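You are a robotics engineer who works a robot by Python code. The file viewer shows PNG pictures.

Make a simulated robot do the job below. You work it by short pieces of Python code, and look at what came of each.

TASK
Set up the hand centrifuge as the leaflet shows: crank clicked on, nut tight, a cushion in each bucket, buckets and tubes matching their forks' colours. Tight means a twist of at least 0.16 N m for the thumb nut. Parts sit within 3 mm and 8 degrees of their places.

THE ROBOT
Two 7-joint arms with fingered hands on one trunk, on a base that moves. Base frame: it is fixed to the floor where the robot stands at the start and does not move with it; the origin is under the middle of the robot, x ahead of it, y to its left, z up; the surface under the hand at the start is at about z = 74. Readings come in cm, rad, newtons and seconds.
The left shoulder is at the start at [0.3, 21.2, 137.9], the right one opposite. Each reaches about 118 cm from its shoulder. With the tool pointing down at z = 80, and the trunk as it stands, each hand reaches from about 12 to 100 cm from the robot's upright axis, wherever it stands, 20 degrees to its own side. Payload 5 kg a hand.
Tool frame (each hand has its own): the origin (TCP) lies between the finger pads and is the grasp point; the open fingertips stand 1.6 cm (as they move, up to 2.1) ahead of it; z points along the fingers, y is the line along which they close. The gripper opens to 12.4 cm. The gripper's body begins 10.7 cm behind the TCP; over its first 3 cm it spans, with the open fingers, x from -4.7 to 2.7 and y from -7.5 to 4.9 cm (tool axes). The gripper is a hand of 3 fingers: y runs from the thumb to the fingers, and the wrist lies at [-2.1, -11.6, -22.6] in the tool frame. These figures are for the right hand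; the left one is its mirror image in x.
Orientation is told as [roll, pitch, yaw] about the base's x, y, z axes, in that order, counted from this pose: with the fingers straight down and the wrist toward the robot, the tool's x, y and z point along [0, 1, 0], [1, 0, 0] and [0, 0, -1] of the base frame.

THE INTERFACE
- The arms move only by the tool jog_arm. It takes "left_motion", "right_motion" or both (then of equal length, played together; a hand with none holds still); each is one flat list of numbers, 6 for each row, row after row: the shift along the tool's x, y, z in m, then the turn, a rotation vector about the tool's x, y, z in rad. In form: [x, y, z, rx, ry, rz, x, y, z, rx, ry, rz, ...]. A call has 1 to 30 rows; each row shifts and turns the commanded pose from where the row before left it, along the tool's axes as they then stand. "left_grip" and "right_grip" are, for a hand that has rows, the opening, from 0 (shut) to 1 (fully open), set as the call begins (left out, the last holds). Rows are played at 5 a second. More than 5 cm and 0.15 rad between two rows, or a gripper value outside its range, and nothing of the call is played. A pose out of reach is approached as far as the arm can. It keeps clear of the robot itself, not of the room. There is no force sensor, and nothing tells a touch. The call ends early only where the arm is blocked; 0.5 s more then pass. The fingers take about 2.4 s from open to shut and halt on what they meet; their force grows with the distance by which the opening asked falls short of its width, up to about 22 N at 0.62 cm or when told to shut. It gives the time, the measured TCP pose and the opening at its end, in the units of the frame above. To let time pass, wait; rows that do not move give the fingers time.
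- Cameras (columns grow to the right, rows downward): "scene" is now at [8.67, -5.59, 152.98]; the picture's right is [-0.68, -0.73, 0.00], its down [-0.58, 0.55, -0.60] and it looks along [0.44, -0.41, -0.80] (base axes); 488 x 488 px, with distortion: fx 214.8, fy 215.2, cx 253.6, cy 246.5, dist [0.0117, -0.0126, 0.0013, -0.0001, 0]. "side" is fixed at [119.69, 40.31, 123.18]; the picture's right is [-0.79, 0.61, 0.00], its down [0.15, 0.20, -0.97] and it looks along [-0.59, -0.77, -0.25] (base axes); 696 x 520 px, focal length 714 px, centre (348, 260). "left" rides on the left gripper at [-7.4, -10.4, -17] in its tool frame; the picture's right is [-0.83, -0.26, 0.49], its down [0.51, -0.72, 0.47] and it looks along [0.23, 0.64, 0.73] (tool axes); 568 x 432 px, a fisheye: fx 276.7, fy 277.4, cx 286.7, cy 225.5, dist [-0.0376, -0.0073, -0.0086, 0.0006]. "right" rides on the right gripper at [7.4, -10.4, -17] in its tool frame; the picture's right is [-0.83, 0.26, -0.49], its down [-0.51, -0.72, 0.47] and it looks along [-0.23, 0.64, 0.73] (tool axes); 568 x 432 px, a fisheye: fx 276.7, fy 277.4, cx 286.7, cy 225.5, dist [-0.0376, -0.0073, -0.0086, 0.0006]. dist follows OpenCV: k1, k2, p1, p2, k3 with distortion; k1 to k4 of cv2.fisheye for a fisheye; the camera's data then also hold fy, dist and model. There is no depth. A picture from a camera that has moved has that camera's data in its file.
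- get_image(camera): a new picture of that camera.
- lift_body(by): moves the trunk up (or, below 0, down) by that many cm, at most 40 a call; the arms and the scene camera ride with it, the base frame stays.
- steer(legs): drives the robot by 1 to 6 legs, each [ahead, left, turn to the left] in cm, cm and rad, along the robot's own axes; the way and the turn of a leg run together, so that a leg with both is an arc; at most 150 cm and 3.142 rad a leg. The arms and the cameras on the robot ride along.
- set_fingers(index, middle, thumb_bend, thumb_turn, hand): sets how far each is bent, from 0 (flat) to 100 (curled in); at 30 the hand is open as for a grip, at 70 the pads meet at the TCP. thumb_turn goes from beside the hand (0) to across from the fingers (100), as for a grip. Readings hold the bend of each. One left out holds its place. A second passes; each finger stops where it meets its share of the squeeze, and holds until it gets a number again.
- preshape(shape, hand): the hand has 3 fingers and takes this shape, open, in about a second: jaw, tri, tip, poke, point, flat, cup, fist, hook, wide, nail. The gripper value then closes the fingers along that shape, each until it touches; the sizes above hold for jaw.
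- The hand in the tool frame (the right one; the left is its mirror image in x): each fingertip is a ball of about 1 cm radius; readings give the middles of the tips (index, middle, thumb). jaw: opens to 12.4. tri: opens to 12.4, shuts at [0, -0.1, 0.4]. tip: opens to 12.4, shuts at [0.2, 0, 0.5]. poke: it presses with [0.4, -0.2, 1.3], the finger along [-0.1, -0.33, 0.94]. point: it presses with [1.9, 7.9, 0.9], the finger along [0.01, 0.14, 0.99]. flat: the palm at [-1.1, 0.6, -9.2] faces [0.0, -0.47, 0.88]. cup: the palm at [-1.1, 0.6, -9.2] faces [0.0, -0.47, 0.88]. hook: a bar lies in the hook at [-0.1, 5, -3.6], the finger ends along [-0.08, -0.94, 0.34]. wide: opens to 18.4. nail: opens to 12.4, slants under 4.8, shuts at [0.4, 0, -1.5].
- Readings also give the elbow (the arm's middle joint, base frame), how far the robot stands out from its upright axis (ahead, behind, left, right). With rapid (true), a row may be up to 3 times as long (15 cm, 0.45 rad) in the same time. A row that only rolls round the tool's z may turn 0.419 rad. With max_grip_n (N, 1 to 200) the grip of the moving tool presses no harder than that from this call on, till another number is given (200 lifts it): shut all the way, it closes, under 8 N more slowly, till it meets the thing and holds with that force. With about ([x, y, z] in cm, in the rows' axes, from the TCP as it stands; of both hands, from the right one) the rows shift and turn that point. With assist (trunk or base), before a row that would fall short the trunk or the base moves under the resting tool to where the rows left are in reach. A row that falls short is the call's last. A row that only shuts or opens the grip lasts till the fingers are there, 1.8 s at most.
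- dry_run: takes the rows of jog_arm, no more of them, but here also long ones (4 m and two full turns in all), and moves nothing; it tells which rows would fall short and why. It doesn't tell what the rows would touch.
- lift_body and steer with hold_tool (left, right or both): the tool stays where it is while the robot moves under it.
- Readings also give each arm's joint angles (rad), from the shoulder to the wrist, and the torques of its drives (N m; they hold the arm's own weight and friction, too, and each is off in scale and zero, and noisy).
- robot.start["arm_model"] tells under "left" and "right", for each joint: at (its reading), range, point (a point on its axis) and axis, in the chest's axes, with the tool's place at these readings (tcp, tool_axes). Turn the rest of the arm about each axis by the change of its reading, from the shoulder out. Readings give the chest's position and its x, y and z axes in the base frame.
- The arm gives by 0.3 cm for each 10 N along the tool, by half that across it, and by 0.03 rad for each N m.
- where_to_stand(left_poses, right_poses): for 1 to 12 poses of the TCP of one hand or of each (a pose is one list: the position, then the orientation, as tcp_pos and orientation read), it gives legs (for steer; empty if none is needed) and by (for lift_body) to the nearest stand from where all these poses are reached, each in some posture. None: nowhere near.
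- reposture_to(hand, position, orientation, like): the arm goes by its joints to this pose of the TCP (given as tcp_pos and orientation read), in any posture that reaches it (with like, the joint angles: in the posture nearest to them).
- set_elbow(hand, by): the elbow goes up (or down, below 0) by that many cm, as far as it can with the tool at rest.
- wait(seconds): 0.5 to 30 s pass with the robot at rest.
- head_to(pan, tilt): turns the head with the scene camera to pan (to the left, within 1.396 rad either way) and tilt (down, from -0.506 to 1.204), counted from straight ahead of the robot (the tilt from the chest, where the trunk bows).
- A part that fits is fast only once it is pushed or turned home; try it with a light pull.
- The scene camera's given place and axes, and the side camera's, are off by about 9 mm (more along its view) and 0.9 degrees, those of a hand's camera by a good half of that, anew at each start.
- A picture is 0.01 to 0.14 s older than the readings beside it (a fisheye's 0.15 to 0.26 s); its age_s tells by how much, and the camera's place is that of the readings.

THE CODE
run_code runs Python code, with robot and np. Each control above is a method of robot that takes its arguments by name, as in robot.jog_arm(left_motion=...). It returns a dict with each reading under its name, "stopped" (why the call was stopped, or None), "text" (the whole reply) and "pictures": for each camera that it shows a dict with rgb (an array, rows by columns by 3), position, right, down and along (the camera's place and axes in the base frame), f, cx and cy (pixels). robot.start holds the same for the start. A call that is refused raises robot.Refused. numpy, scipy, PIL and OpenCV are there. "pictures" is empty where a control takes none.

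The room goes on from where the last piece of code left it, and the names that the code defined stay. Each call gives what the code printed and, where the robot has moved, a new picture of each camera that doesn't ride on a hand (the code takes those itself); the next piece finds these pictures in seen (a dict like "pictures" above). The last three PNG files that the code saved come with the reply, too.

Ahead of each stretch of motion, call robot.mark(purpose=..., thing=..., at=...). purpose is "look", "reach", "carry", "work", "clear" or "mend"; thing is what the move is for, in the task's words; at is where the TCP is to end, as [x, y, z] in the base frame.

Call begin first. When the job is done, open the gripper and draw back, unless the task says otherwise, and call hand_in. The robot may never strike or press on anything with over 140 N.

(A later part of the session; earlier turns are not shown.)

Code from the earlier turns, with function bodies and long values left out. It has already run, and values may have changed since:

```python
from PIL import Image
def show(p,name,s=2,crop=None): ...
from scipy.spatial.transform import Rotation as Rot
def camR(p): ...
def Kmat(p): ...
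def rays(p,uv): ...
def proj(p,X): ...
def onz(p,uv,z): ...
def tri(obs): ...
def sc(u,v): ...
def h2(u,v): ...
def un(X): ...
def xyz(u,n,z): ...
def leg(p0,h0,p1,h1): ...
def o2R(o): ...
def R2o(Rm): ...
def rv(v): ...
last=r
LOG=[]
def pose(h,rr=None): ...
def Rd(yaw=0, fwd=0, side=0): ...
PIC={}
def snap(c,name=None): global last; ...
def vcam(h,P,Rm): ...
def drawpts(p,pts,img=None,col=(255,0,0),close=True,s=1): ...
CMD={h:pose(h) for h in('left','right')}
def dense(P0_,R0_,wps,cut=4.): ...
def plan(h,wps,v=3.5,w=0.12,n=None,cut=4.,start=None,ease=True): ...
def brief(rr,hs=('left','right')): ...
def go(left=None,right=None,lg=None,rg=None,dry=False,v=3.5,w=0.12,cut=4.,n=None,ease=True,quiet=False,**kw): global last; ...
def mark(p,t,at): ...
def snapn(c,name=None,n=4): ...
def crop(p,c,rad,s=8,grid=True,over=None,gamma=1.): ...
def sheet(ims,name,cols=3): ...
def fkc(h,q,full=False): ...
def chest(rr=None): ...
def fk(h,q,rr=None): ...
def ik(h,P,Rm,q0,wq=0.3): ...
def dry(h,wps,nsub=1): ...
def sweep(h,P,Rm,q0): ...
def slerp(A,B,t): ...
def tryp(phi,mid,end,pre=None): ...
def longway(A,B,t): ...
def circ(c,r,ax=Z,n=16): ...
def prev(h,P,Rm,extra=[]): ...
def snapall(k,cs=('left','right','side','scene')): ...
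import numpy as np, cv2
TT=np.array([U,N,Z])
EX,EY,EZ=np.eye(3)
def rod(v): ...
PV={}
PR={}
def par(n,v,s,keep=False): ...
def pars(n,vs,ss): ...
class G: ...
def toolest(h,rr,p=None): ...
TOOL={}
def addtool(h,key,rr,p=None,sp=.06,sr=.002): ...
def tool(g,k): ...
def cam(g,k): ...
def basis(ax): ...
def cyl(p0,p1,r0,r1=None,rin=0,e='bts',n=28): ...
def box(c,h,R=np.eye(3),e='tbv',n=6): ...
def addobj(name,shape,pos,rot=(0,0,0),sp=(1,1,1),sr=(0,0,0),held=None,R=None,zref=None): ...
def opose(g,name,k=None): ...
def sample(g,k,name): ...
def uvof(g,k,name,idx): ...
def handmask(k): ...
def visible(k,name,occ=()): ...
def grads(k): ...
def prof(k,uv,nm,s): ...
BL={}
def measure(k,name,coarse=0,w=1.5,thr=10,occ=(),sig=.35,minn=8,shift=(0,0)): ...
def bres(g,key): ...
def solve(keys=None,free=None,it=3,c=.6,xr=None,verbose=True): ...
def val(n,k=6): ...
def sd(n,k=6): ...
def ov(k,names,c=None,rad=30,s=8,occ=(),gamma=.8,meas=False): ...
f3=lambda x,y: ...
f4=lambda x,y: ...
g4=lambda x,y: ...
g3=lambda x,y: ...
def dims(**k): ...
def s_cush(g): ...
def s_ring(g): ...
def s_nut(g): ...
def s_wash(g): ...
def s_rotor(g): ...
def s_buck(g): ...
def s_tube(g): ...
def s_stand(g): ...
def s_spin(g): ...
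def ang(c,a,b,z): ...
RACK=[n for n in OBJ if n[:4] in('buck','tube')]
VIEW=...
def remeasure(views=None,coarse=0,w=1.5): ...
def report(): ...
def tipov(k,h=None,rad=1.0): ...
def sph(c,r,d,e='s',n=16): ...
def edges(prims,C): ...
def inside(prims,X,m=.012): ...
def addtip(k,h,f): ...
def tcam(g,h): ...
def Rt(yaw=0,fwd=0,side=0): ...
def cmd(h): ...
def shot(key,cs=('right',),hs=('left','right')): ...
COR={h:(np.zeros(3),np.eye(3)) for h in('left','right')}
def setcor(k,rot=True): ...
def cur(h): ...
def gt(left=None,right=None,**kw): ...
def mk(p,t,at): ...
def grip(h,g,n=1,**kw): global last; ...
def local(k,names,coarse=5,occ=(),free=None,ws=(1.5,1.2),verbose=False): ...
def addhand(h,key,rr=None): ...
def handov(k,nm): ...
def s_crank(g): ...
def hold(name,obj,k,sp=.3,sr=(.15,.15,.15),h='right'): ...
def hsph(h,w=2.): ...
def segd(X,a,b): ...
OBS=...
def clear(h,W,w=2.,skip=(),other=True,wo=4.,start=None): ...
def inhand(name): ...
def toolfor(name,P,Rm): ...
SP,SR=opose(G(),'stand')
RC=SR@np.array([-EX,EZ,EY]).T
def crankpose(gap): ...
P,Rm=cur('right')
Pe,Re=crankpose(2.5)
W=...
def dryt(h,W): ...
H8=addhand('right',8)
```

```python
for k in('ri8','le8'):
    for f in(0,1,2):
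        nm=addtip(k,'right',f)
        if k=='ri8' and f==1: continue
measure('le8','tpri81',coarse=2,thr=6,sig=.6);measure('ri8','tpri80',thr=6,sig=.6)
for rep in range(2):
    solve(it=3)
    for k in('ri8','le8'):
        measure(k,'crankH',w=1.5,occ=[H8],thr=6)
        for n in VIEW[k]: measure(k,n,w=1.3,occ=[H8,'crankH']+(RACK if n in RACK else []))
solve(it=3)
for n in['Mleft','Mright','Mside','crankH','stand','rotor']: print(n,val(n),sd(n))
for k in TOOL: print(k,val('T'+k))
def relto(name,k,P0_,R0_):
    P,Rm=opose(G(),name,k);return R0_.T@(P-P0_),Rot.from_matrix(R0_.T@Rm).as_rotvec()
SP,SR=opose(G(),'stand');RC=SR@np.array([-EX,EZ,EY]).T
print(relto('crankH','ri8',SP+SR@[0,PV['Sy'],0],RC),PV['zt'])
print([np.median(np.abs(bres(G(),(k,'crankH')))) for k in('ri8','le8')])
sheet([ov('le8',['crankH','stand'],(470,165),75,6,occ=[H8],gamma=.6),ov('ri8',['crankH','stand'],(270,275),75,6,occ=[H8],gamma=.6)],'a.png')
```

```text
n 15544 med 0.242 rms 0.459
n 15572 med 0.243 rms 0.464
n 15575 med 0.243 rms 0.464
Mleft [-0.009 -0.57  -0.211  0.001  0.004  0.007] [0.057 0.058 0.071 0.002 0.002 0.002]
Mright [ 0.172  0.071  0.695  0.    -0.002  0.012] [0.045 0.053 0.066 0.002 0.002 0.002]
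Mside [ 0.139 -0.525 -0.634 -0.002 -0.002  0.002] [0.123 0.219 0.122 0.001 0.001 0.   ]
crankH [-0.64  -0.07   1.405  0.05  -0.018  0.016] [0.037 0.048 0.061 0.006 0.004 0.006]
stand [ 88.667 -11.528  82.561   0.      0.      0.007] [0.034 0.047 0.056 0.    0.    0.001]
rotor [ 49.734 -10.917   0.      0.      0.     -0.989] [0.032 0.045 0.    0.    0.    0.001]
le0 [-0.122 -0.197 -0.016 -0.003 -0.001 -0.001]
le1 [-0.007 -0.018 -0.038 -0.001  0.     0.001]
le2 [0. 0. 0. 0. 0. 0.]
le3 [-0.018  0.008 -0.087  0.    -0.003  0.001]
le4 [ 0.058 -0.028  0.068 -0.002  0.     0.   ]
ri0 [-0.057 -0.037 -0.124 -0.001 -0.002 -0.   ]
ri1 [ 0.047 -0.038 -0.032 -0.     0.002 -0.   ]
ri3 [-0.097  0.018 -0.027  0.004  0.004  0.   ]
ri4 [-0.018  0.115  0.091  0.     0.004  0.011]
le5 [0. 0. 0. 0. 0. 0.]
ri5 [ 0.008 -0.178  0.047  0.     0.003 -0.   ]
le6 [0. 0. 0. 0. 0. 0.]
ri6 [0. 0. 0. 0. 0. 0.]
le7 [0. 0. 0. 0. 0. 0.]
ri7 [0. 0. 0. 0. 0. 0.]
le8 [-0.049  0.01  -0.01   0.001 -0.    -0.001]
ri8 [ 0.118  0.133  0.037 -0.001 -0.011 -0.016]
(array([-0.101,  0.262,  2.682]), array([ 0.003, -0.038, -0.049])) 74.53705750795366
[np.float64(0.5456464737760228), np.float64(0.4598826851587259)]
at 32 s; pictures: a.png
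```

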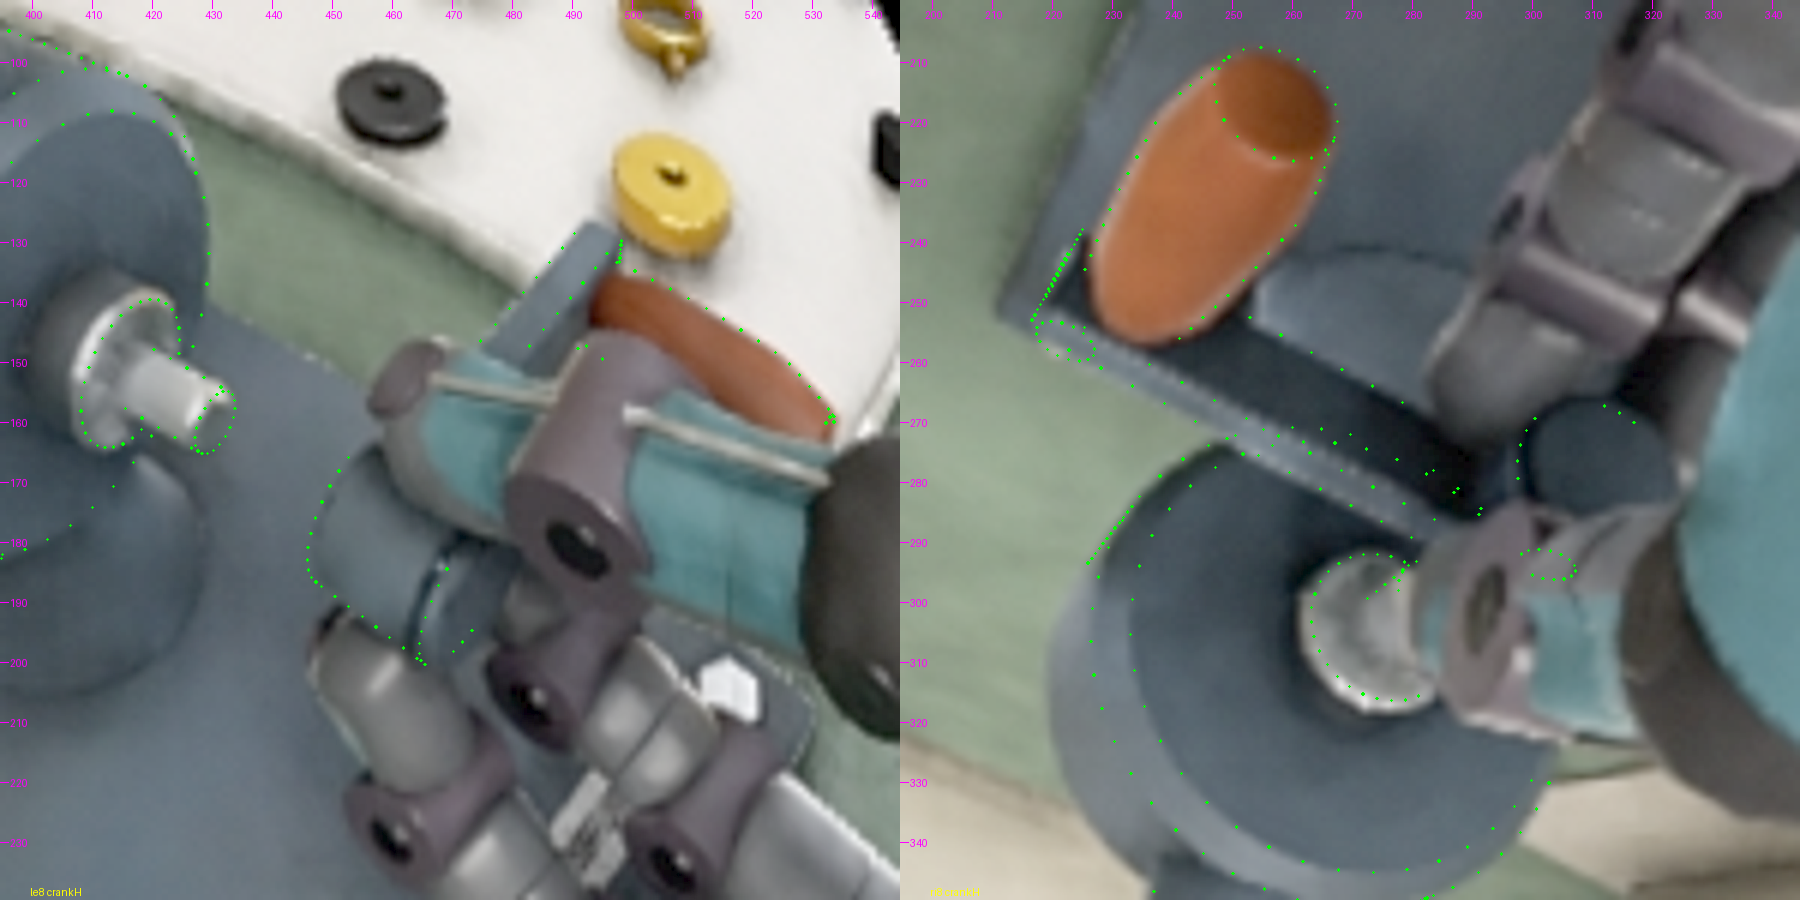

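```python
def flow(a,b):
    ga=cv2.cvtColor(a,cv2.COLOR_RGB2GRAY);gb=cv2.cvtColor(b,cv2.COLOR_RGB2GRAY);p=cv2.goodFeaturesToTrack(ga,200,.02,8);q,st,_=cv2.calcOpticalFlowPyrLK(ga,gb,p,None,winSize=(13,13));d=(q-p).reshape(-1,2)[st.ravel()>0];return np.percentile(d,[15,50,85],axis=0).round(2).tolist()
for c in('right','left'):
    p=snap(c);q=PIC[c[:2]+'8'];print(c,p['position']-q['position'],flow(q['rgb'],p['rgb']),p['age_s'],q['age_s'])
print(robot.get_image(camera='right')['text'])
print(last['text'])
```

```text
right [0. 0. 0.] [[-0.15, -0.13], [-0.02, -0.0], [0.16, 0.18]] 0.243 0.243
left [0. 0. 0.] [[-0.02, -0.02], [0.0, -0.0], [0.02, 0.02]] 0.24 0.24
taken
clock: 31.8
left_tcp_pos: [94.39, -45.54, 83.54]
left_orientation: [-0.003, 0.001, -2.199]
left_gripper_width: 3.94
left_shape: jaw
left_bend: [58.0, 58.0, 57.0, 100.0]
left_fingertips: [[-0.81, 2.77, 0.39], [1.58, 2.75, 0.54], [-0.02, -2.92, 0.21]]
left_joint angles: [0.424, 1.038, -0.848, 2.11, 0.442, -0.962, 0.794]
left_joint torques: [21.77, 20.65, 15.43, 13.45, -0.94, 1.11, 0.24]
left_elbow: [143.74, -21.29, 113.42]
right_tcp_pos: [80.98, -34.54, 82.81]
right_orientation: [-0.255, 1.521, 0.909]
right_gripper_width: 1.22
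right_shape: jaw
right_bend: [68.0, 66.0, 65.0, 100.0]
right_fingertips: [[0.76, 1.32, 0.49], [-1.63, 1.6, 0.48], [0.08, -1.77, 0.37]]
right_joint angles: [0.696, 0.34, -1.648, 1.944, -0.323, -1.644, -1.478]
right_joint torques: [18.48, -4.7, 16.05, 15.53, -1.09, 0.08, -0.25]
right_elbow: [49.76, -0.48, 99.26]
right joints allow a turn about the tool's z of: [4.363, -1.571]
trunk travel left (down, up): [-56.4, 0.0]
robot x, y, heading: [90.9, 10.67, -1.947]
stands out: [59.0, 26.0, 70.4, 40.6]
chest position: [91.36, 12.37, 138.11]
chest axes: [[-0.3631, -0.9242, -0.1182], [0.9307, -0.3657, 0.0], [-0.0433, -0.11, 0.993]]
head pan, tilt: [0.0, 0.799]
at 32 s; pictures: none, as the robot has not moved
```

```python
last=robot.wait(seconds=0.5);brief(last)
shot(9,('right','left'))
for c in('ri','le'): print(flow(PIC[c+'8']['rgb'],PIC[c+'9']['rgb']))
H9=addhand('right',9);VIEW['le9']=VIEW['le8'];VIEW['ri9']=VIEW['ri8']
local('le9',VIEW['le9'],occ=[H9,'crankH'],verbose=True);local('ri9',VIEW['ri9'],occ=[H9,'crankH'],verbose=True);print(val('Tle9'),val('Tri9'))
print(tool(G(),'ri9')[0]-tool(G(),'ri8')[0],Rot.from_matrix(tool(G(),'ri9')[1]@tool(G(),'ri8')[1].T).as_rotvec())
```

```text
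t=32.3 stopped=None
 left un=[104.5   -8.16  83.55] err=[-0.   -0.16  0.05] rerr=[0.002 0.003 0.005] w=3.94 bend=[58.0, 58.0, 57.0, 100.0] q=[ 0.42  1.04 -0.85  2.11  0.44 -0.96  0.79] elb=[142.  32. 113.]
 right un=[88.01 -2.77 82.82] err=[-0.08  0.16  0.16] rerr=[-0.    -0.003 -0.004] w=1.22 bend=[68.0, 66.0, 65.0, 100.0] q=[ 0.7   0.34 -1.65  1.94 -0.32 -1.64 -1.48] elb=[47. 18. 99.] 
[[-2.07, -5.28], [0.03, -0.01], [2.29, 2.09]]
[[-0.37, -2.86], [-0.05, -0.07], [0.18, 0.17]]
n 867 med 0.23 rms 0.533
n 848 med 0.225 rms 0.474
n 1386 med 0.266 rms 0.556
n 1343 med 0.248 rms 0.477
[-0.043  0.023 -0.012  0.001  0.    -0.001] [ 0.049 -0.358  0.038  0.001  0.003  0.002]
[-0.066 -0.496  0.031] [0.003 0.012 0.015]
at 32 s; pictures: scene, side
```

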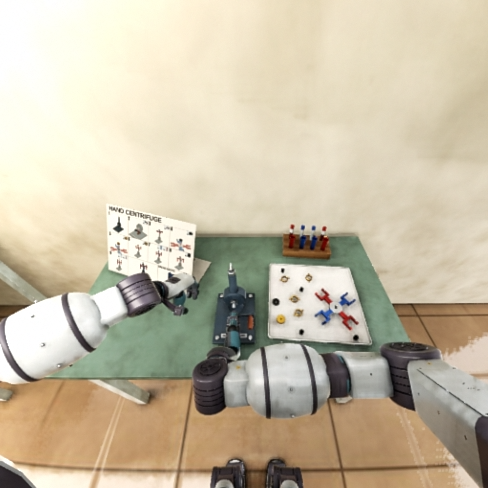

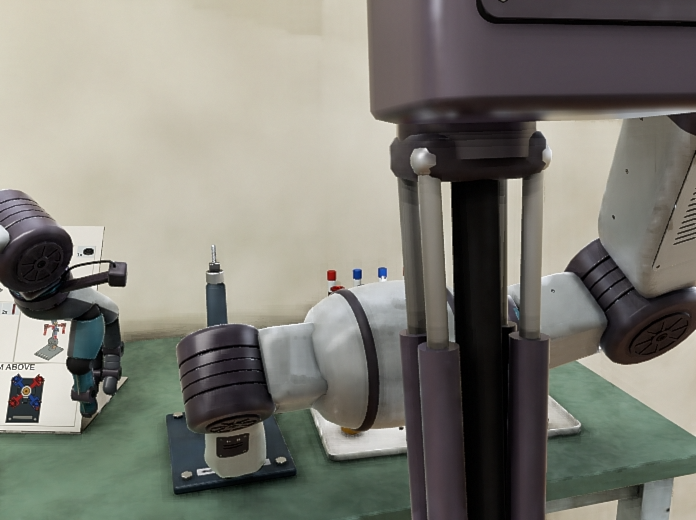

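```python
_plan0=plan
TAIL=[0]
def go(left=None,right=None,lg=None,rg=None,dry=False,v=3.5,w=0.12,cut=4.,n=None,ease=True,quiet=False,tail=2,**kw):
    global last
    W={h:x for h,x in(('left',left),('right',right)) if x is not None}
    nn=n or max(len(plan(h,x,v,w,None,cut,ease=ease)[0]) for h,x in W.items())
    PL={}
    for h,x in W.items():
        a,b=plan(h,x,v,w,nn,cut,ease=ease);PL[h]=(np.vstack([a,np.zeros((tail,6))]),b+[b[-1]]*tail)
    nn+=tail
    if dry:
        st=int(np.ceil(nn/30));a={}
        for h in W:
            P,Rm=CMD[h];rows=[]
            for q in PL[h][1][::-1][::st][::-1]: rows.append(np.r_[Rm.T@(q[0]-P)/100,Rot.from_matrix(Rm.T@q[1]).as_rotvec()]);P,Rm=q
            a[h+'_motion']=[float(x) for x in np.ravel(rows)]
        print(nn,robot.dry_run(**a)['text'].split('\n')[0]);return
    for i0 in range(0,nn,30):
        a={h+'_motion':[float(x) for x in PL[h][0][i0:i0+30].ravel()] for h in W}
        if lg is not None and i0==0: a['left_grip']=float(lg)
        if rg is not None and i0==0: a['right_grip']=float(rg)
        rr=robot.jog_arm(**a,**kw);last=rr
        for h in W: CMD[h]=PL[h][1][min(i0+29,nn-1)]
        LOG.append((dict(CMD),rr))
        if rr['stopped']: break
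    if not quiet or rr['stopped']: brief(rr,tuple(W))
    return rr
for k in TOOL:
    st=k in('le2','le3','le4','ri3','ri4','ri5','ri7','ri8')
    for i in range(6): PR['T%s.%d'%(k,i)]=(0,((.3 if st else .15 if k[2:]=='0' else .07) if i<3 else(.012 if st else .0025)))
VIEW['ri6']=[n for n in VIEW['ri5'] if n!='crank'];local('ri6',VIEW['ri6'])
for k in('ri8','le8'): BL.pop((k,'crankH'))
for k in [k for k in BL if k[1] in('tpri81','tpri80')]: BL.pop(k)
for f in(0,1,2): addtip('ri9','right',f)
measure('le9','tpri91',coarse=2,thr=6,sig=.6);measure('ri9','tpri90',thr=6,sig=.6)
for w in(3,2):
    for k in('ri9','le9'): measure(k,'crankH',w=w,occ=[H9],thr=6)
    solve([('ri9','crankH'),('le9','crankH')],lambda n:n.startswith('crankH'))
for rep in range(2):
    solve(it=3)
    for k in('ri9','le9'):
        measure(k,'crankH',w=1.3,occ=[H9],thr=6)
        for n in VIEW[k]: measure(k,n,w=1.3,occ=[H9,'crankH']+(RACK if n in RACK else []))
solve(it=3)
for n in['Mleft','Mright','Mside','crankH','stand','rotor']: print(n,val(n),sd(n))
for k in TOOL: print(k,val('T'+k))
SP,SR=opose(G(),'stand');RC=SR@np.array([-EX,EZ,EY]).T
print(relto('crankH','ri9',SP+SR@[0,PV['Sy'],0],RC),PV['zt'])
print([np.median(np.abs(bres(G(),(k,'crankH')))) for k in('ri9','le9')])
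sheet([ov('le9',['crankH','stand'],(470,165),75,6,occ=[H9],gamma=.6),ov('ri9',['crankH','stand'],(270,275),75,6,occ=[H9],gamma=.6)],'a.png')
```

```text
n 185 med 0.496 rms 0.806
n 179 med 0.492 rms 0.686
n 18471 med 0.237 rms 0.464
n 18498 med 0.238 rms 0.466
n 18496 med 0.238 rms 0.466
Mleft [-0.088 -0.598 -0.142  0.     0.005  0.007] [0.054 0.055 0.07  0.001 0.002 0.001]
Mright [ 0.225  0.067  0.964  0.002 -0.     0.01 ] [0.044 0.052 0.066 0.001 0.001 0.001]
Mside [ 0.096 -0.449 -0.664 -0.002 -0.002  0.002] [0.127 0.224 0.123 0.001 0.001 0.   ]
crankH [-0.604 -0.038  1.586  0.051 -0.021  0.009] [0.041 0.051 0.063 0.006 0.004 0.006]
stand [ 88.633 -11.439  82.488   0.      0.      0.007] [0.04  0.049 0.058 0.    0.    0.001]
rotor [ 49.715 -10.83    0.      0.      0.     -0.989] [0.039 0.05  0.    0.    0.    0.001]
le0 [-0.111 -0.073  0.006 -0.    -0.001 -0.001]
le1 [ 0.03  -0.018 -0.065 -0.001 -0.001  0.002]
le2 [0. 0. 0. 0. 0. 0.]
le3 [-0.001  0.035 -0.104 -0.    -0.003  0.001]
le4 [ 0.091 -0.003  0.079 -0.003 -0.     0.   ]
ri0 [-0.082 -0.001 -0.033  0.    -0.    -0.001]
ri1 [ 0.018  0.001 -0.013  0.001  0.    -0.   ]
ri3 [-0.174  0.117  0.064  0.006  0.     0.   ]
ri4 [-0.046  0.25   0.227  0.001  0.001  0.011]
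le5 [0. 0. 0. 0. 0. 0.]
ri5 [-0.022 -0.039  0.188  0.001  0.    -0.001]
le6 [0. 0. 0. 0. 0. 0.]
ri6 [-0.048 -0.048  0.086 -0.002  0.001 -0.001]
le7 [0. 0. 0. 0. 0. 0.]
ri7 [0. 0. 0. 0. 0. 0.]
le8 [-0.016  0.031 -0.004  0.    -0.    -0.001]
ri8 [ 0.126  0.46   0.016 -0.003 -0.013 -0.018]
le9 [-0.015  0.046 -0.004  0.001  0.    -0.001]
ri9 [ 0.064 -0.06  -0.009 -0.     0.002  0.   ]
(array([-0.059,  0.268,  2.226]), array([ 0.002, -0.022, -0.031])) 74.46395937070442
[np.float64(0.4961227255505607), np.float64(0.35134810361197333)]
at 32 s; pictures: a.png
```

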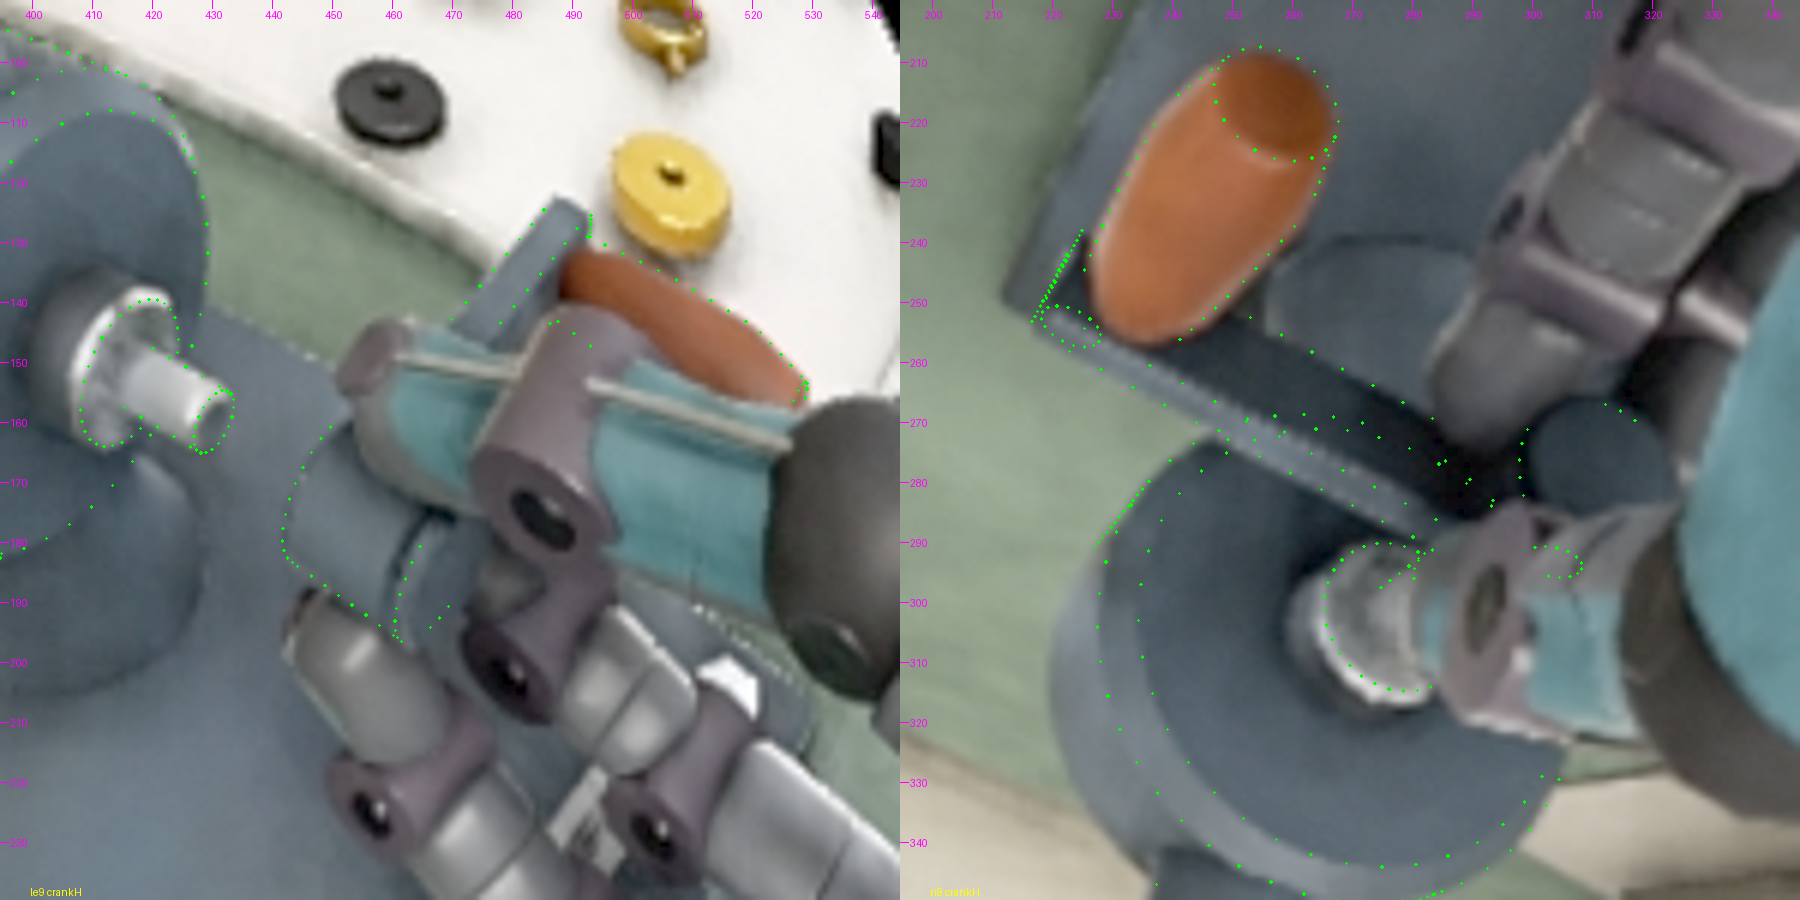

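```python
setcor('ri9')
gt(right=[crankpose(.9),crankpose(.3)],v=.7,cut=.5)
shot(10,('right','left'));H=addhand('right',10)
def crankfit(key,H):
    for c in('le','ri'):
        VIEW[c+key]=VIEW[c+'8'];local(c+key,VIEW[c+key],coarse=3,occ=[H,'crankH'])
    for kk in [k for k in BL if k[1]=='crankH']: BL.pop(kk)
    ks=[(c+key,n) for c in('le','ri') for n in VIEW[c+key]+['crankH']]
    for w in(2.5,1.5,1.2):
        for c in('ri','le'): measure(c+key,'crankH',w=w,occ=[H],thr=6)
        solve(ks,lambda n:n.startswith(('crankH','Tle'+key+'.','Tri'+key+'.')),verbose=False)
    print(val('crankH'),val('Tri'+key));print(relto('crankH','ri'+key,SP+SR@[0,PV['Sy'],0],RC))
    sheet([ov('le'+key,['crankH','stand'],(450,160),60,7,occ=[H,'crankH'],gamma=.6),ov('ri'+key,['crankH','stand'],(270,275),70,6,occ=[H,'crankH'],gamma=.6)],'a.png')
crankfit('10',H)
```

```text
cor right [0.019 0.152 0.131] [-0.001 -0.001 -0.002]
t=33.8 stopped=None
 right un=[87.91 -4.82 82.57] err=[-0.09  0.04  0.16] rerr=[ 0.005 -0.004 -0.005] w=1.23 bend=[68.0, 66.0, 65.0, 100.0] q=[ 0.72  0.34 -1.64  1.92 -0.29 -1.62 -1.51] elb=[ 46.  17. 100.] 
[-0.635 -0.076  1.516  0.056 -0.032  0.012] [ 0.03  -0.043 -0.034  0.     0.001  0.001]
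(array([ 0.006, -0.024,  0.32 ]), array([ 0.001,  0.01 , -0.005]))
at 34 s; pictures: scene, side, a.png
```

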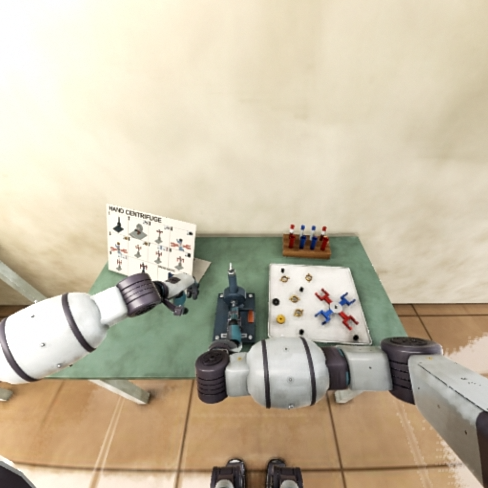

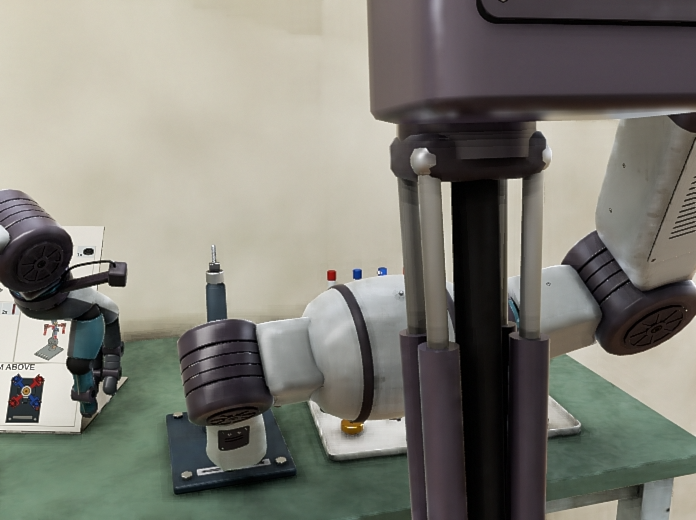

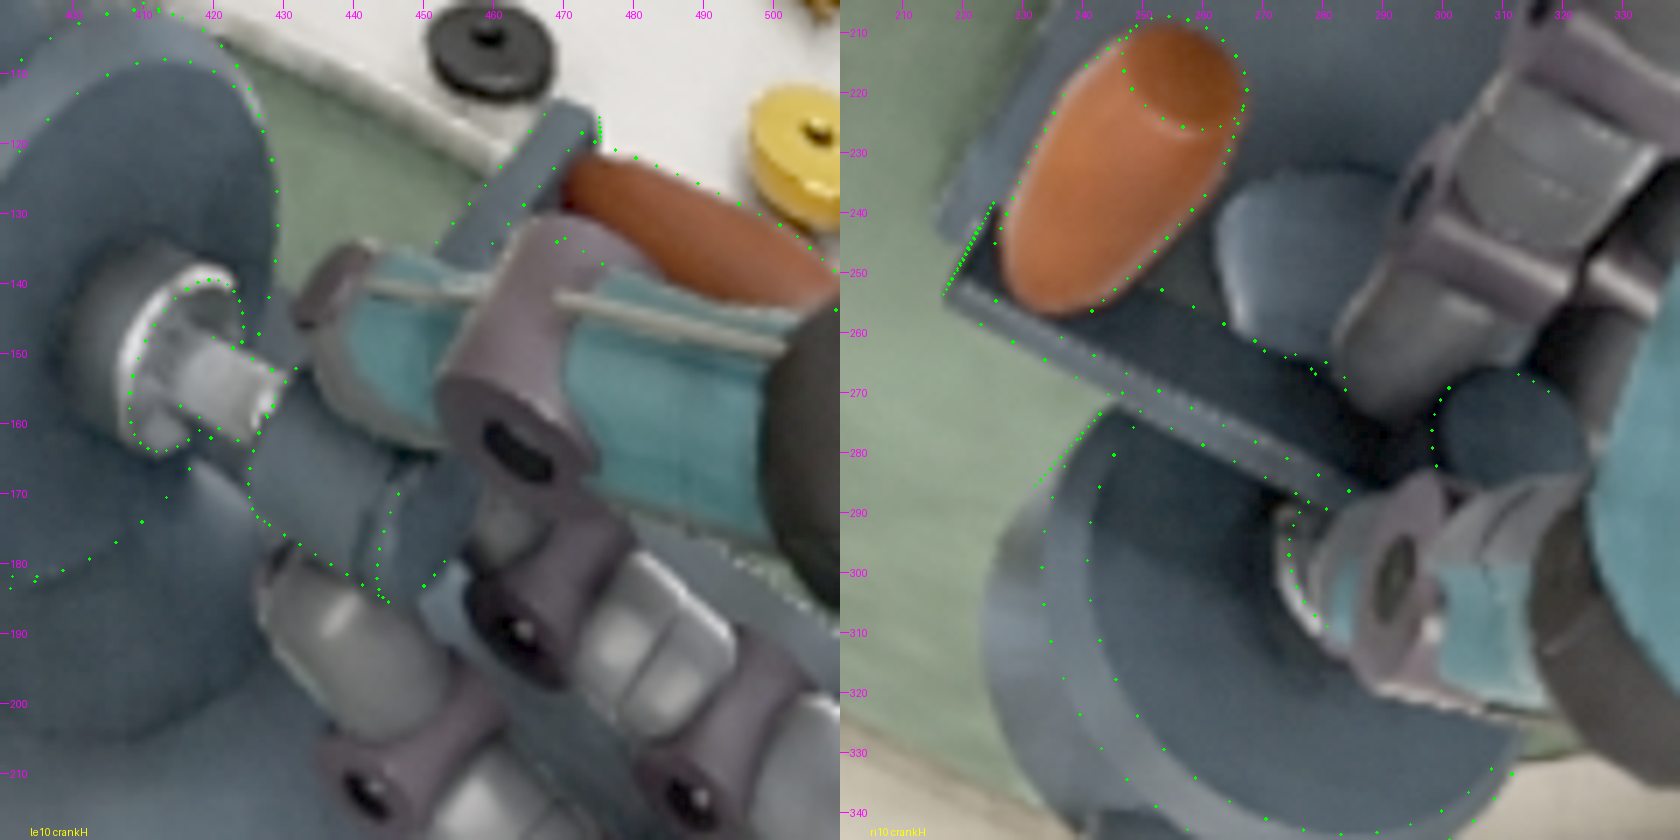

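```python
def force(h,r0,r1):
    P,Rm,pts,ax=fk(h,r1[h+'_joint angles'],r1);J=np.array([np.cross(a,(P-p)/100) for a,p in zip(ax,pts)]);dt=np.array(r1[h+'_joint torques'])-r0[h+'_joint torques']
    W=np.array([1,1,1,1,3,3,3.]);F=np.linalg.lstsq(J*W[:,None],dt*W,rcond=None)[0];print('F by hand',un(F).round(1),'dtau',dt.round(2))
r0=last;setcor('ri10')
mk('work','crank',crankpose(-1.65)[0])
gt(right=[crankpose(-1.65)],v=.35,ease=False);force('right',r0,last)
shot(11,('right','left'));H=addhand('right',11);crankfit('11',H)
```

```text
cor right [-0.019  0.104  0.071] [ 0.003 -0.004 -0.003]
t=35.5 stopped=None
 right un=[88.01 -6.41 82.59] err=[-0.03  0.42  0.15] rerr=[ 0.002 -0.002  0.006] w=1.13 bend=[69.0, 66.0, 65.0, 100.0] q=[ 0.74  0.34 -1.62  1.89 -0.27 -1.6  -1.52] elb=[ 47.  16. 100.] 
F by hand [ 3.2 -3.8 -2.7] dtau [ 1.32 -1.82  0.33 -1.35  0.24  0.72 -0.19]
[-0.626  0.064  1.666 -0.072 -0.006 -0.003] [0.057 0.05  0.    0.002 0.001 0.001]
(array([-0.001, -0.12 , -1.536]), array([-0.127, -0.018,  0.016]))
at 36 s; pictures: scene, side, a.png
```

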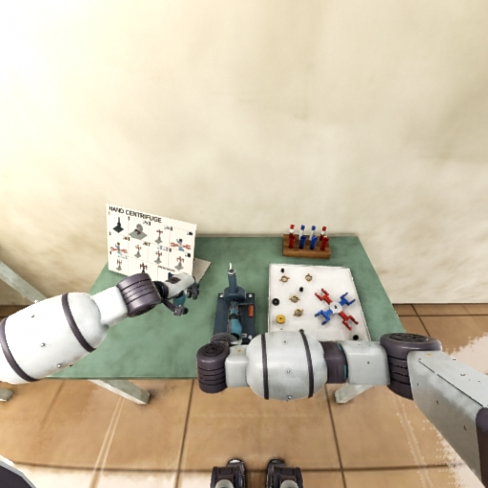

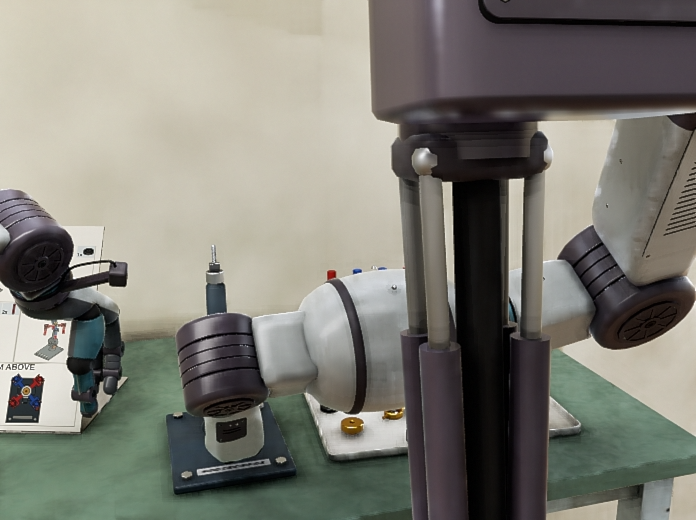

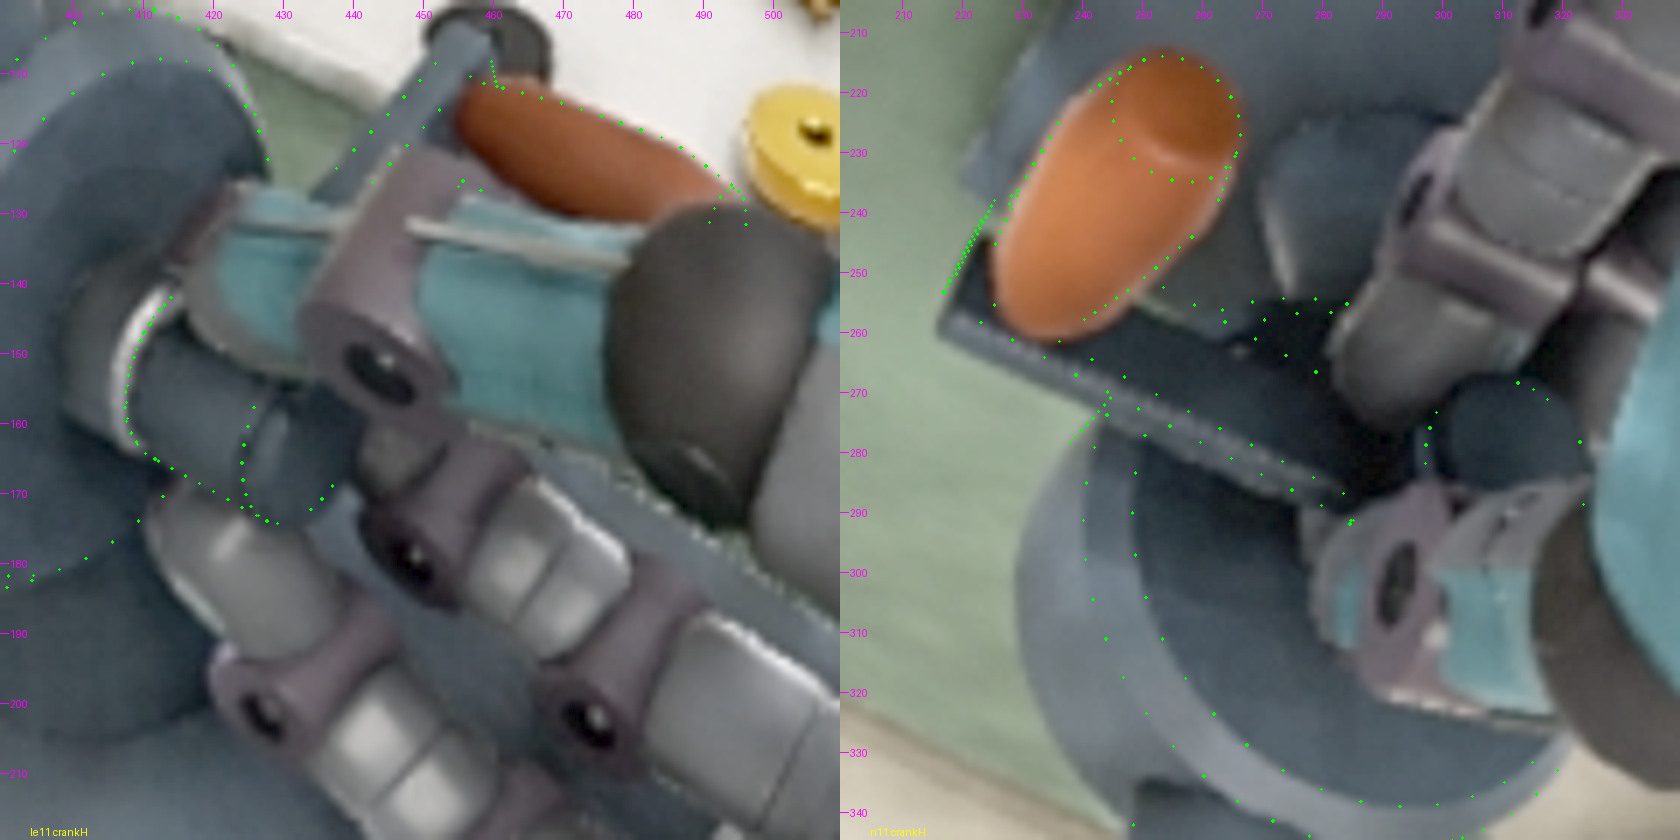

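```python
def dmove(h,d,v=.35,**kw):
    P,Rm=cur(h);return gt(**{h:[(P+np.array(d,float),Rm)]},v=v,ease=False,**kw)
dmove('right',[0,-.55,0],v=.2);force('right',r0,last)
shot(12,('right','left'))
sheet([crop(PIC['le11'],(430,150),45,9,gamma=.6),crop(PIC['le12'],(430,150),45,9,gamma=.6),crop(PIC['ri11'],(270,270),67,6,gamma=.6),crop(PIC['ri12'],(270,270),67,6,gamma=.6)],'a.png',2)
```

```text
t=36.8 stopped=None
 right un=[87.97 -6.46 82.48] err=[-0.07  0.92  0.04] rerr=[ 0.003 -0.004  0.004] w=1.12 bend=[70.0, 67.0, 65.0, 100.0] q=[ 0.74  0.34 -1.62  1.89 -0.26 -1.59 -1.52] elb=[ 47.  16. 100.] 
F by hand [  1.9 -13.9  -3. ] dtau [ 6.46  0.57  6.13 -3.79 -0.67  0.51 -0.28]
at 37 s; pictures: scene, side, a.png
```

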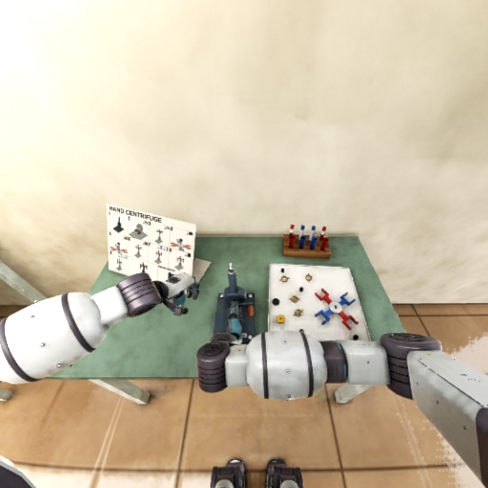

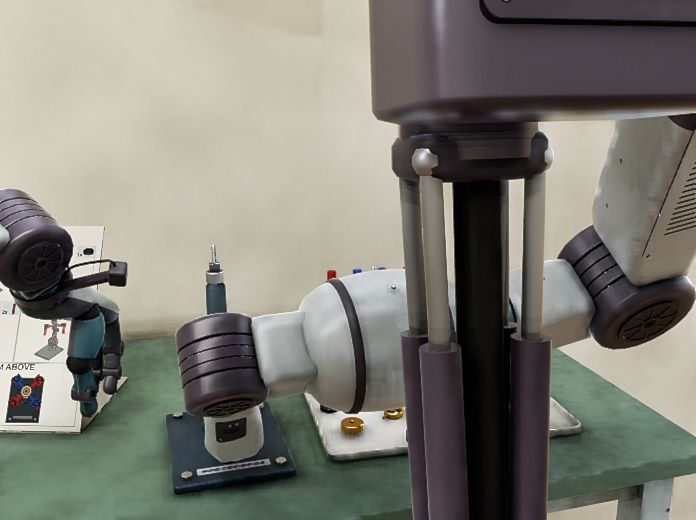

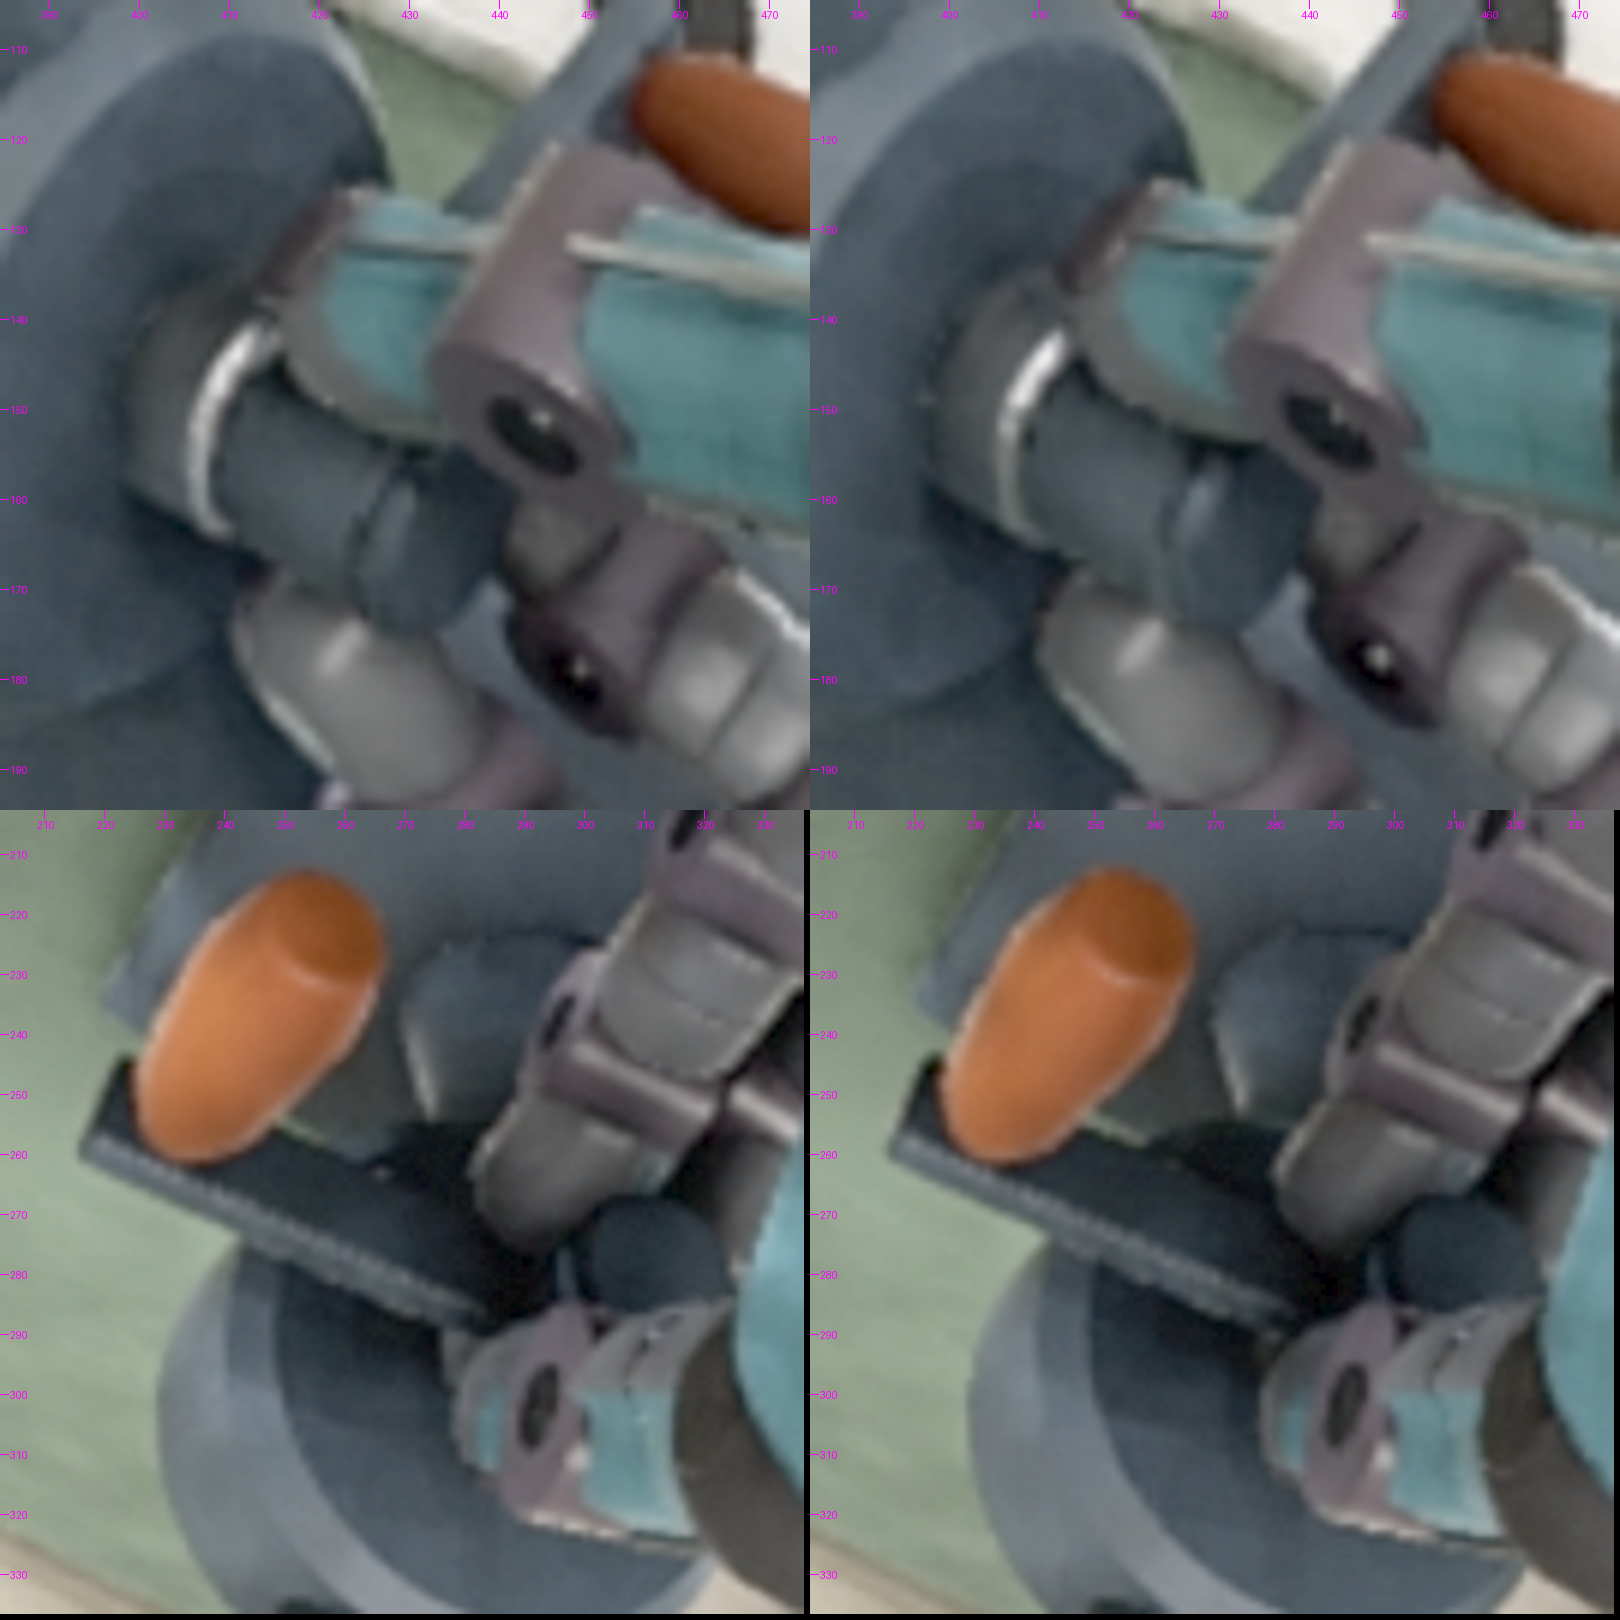

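```python
def crankW(key,H,views=('le','ri')):
    for c in views:
        VIEW[c+key]=VIEW[c+'8'];local(c+key,VIEW[c+key],coarse=3,occ=[H,'crankW'])
    ks=[(c+key,'crankW') for c in views]
    for w in(3,2,1.5,1.2):
        for c in views: measure(c+key,'crankW',w=w,occ=[H],thr=6)
        solve(ks,lambda n:n.startswith('crankW'),verbose=False)
    print(relto('crankW',None,SP+SR@[0,PV['By'],0],RC),sd('crankW'),PV['Sy']-PV['By'])
addobj('crankW',s_crank,SP+SR@[0,PV['By']+.2,0],(0,.06,0),sp=(.05,.5,.05),sr=(.03,.2,.03),R=RC)
H=addhand('right',12);crankW('12',H)
sheet([ov('le12',['crankW','stand'],(450,150),60,7,occ=[H,'crankW'],gamma=.6),ov('ri12',['crankW','stand'],(270,275),70,6,occ=[H,'crankW'],gamma=.6)],'a.png')
```

```text
(array([0.024, 0.073, 0.03 ]), array([ 0.003, -0.016,  0.068])) [0.011 0.019 0.029 0.004 0.006 0.003] 1.5967279775645
at 37 s; pictures: a.png
```

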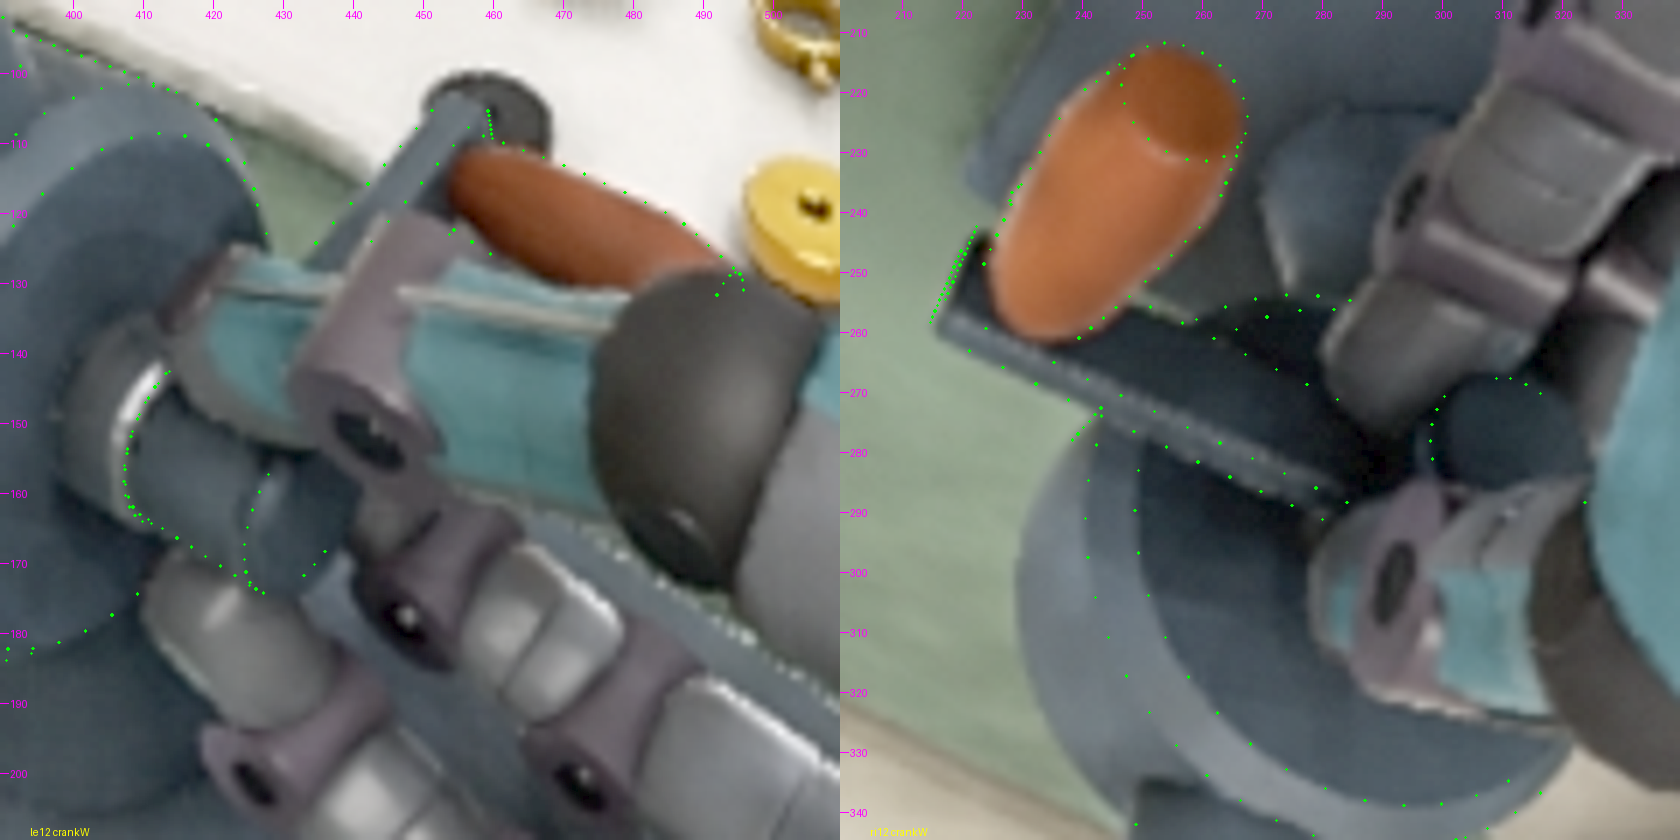

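```python
dmove('right',[0,1.25,0],v=.3);force('right',r0,last)
shot(13,('right','left'));H=addhand('right',13);crankW('13',H)
sheet([ov('le13',['crankW'],(450,150),60,7,occ=[H,'crankW'],gamma=.6),ov('ri13',['crankW'],(270,275),70,6,occ=[H,'crankW'],gamma=.6)],'a.png')
```

```text
t=38.5 stopped=None
 right un=[88.01 -5.76 82.46] err=[-0.03  0.37  0.02] rerr=[ 0.002 -0.003 -0.   ] w=1.06 bend=[70.0, 66.0, 65.0, 100.0] q=[ 0.73  0.34 -1.62  1.9  -0.28 -1.61 -1.52] elb=[ 47.  17. 100.] 
F by hand [ 0.9 -1.4 -0.1] dtau [ 1.22 -1.43  0.31 -0.79 -0.06  0.02  0.02]
(array([-0.096,  0.023, -0.043]), array([0.032, 0.017, 0.078])) [0.013 0.022 0.031 0.01  0.006 0.004] 1.5967279775645
at 38 s; pictures: scene, side, a.png
```

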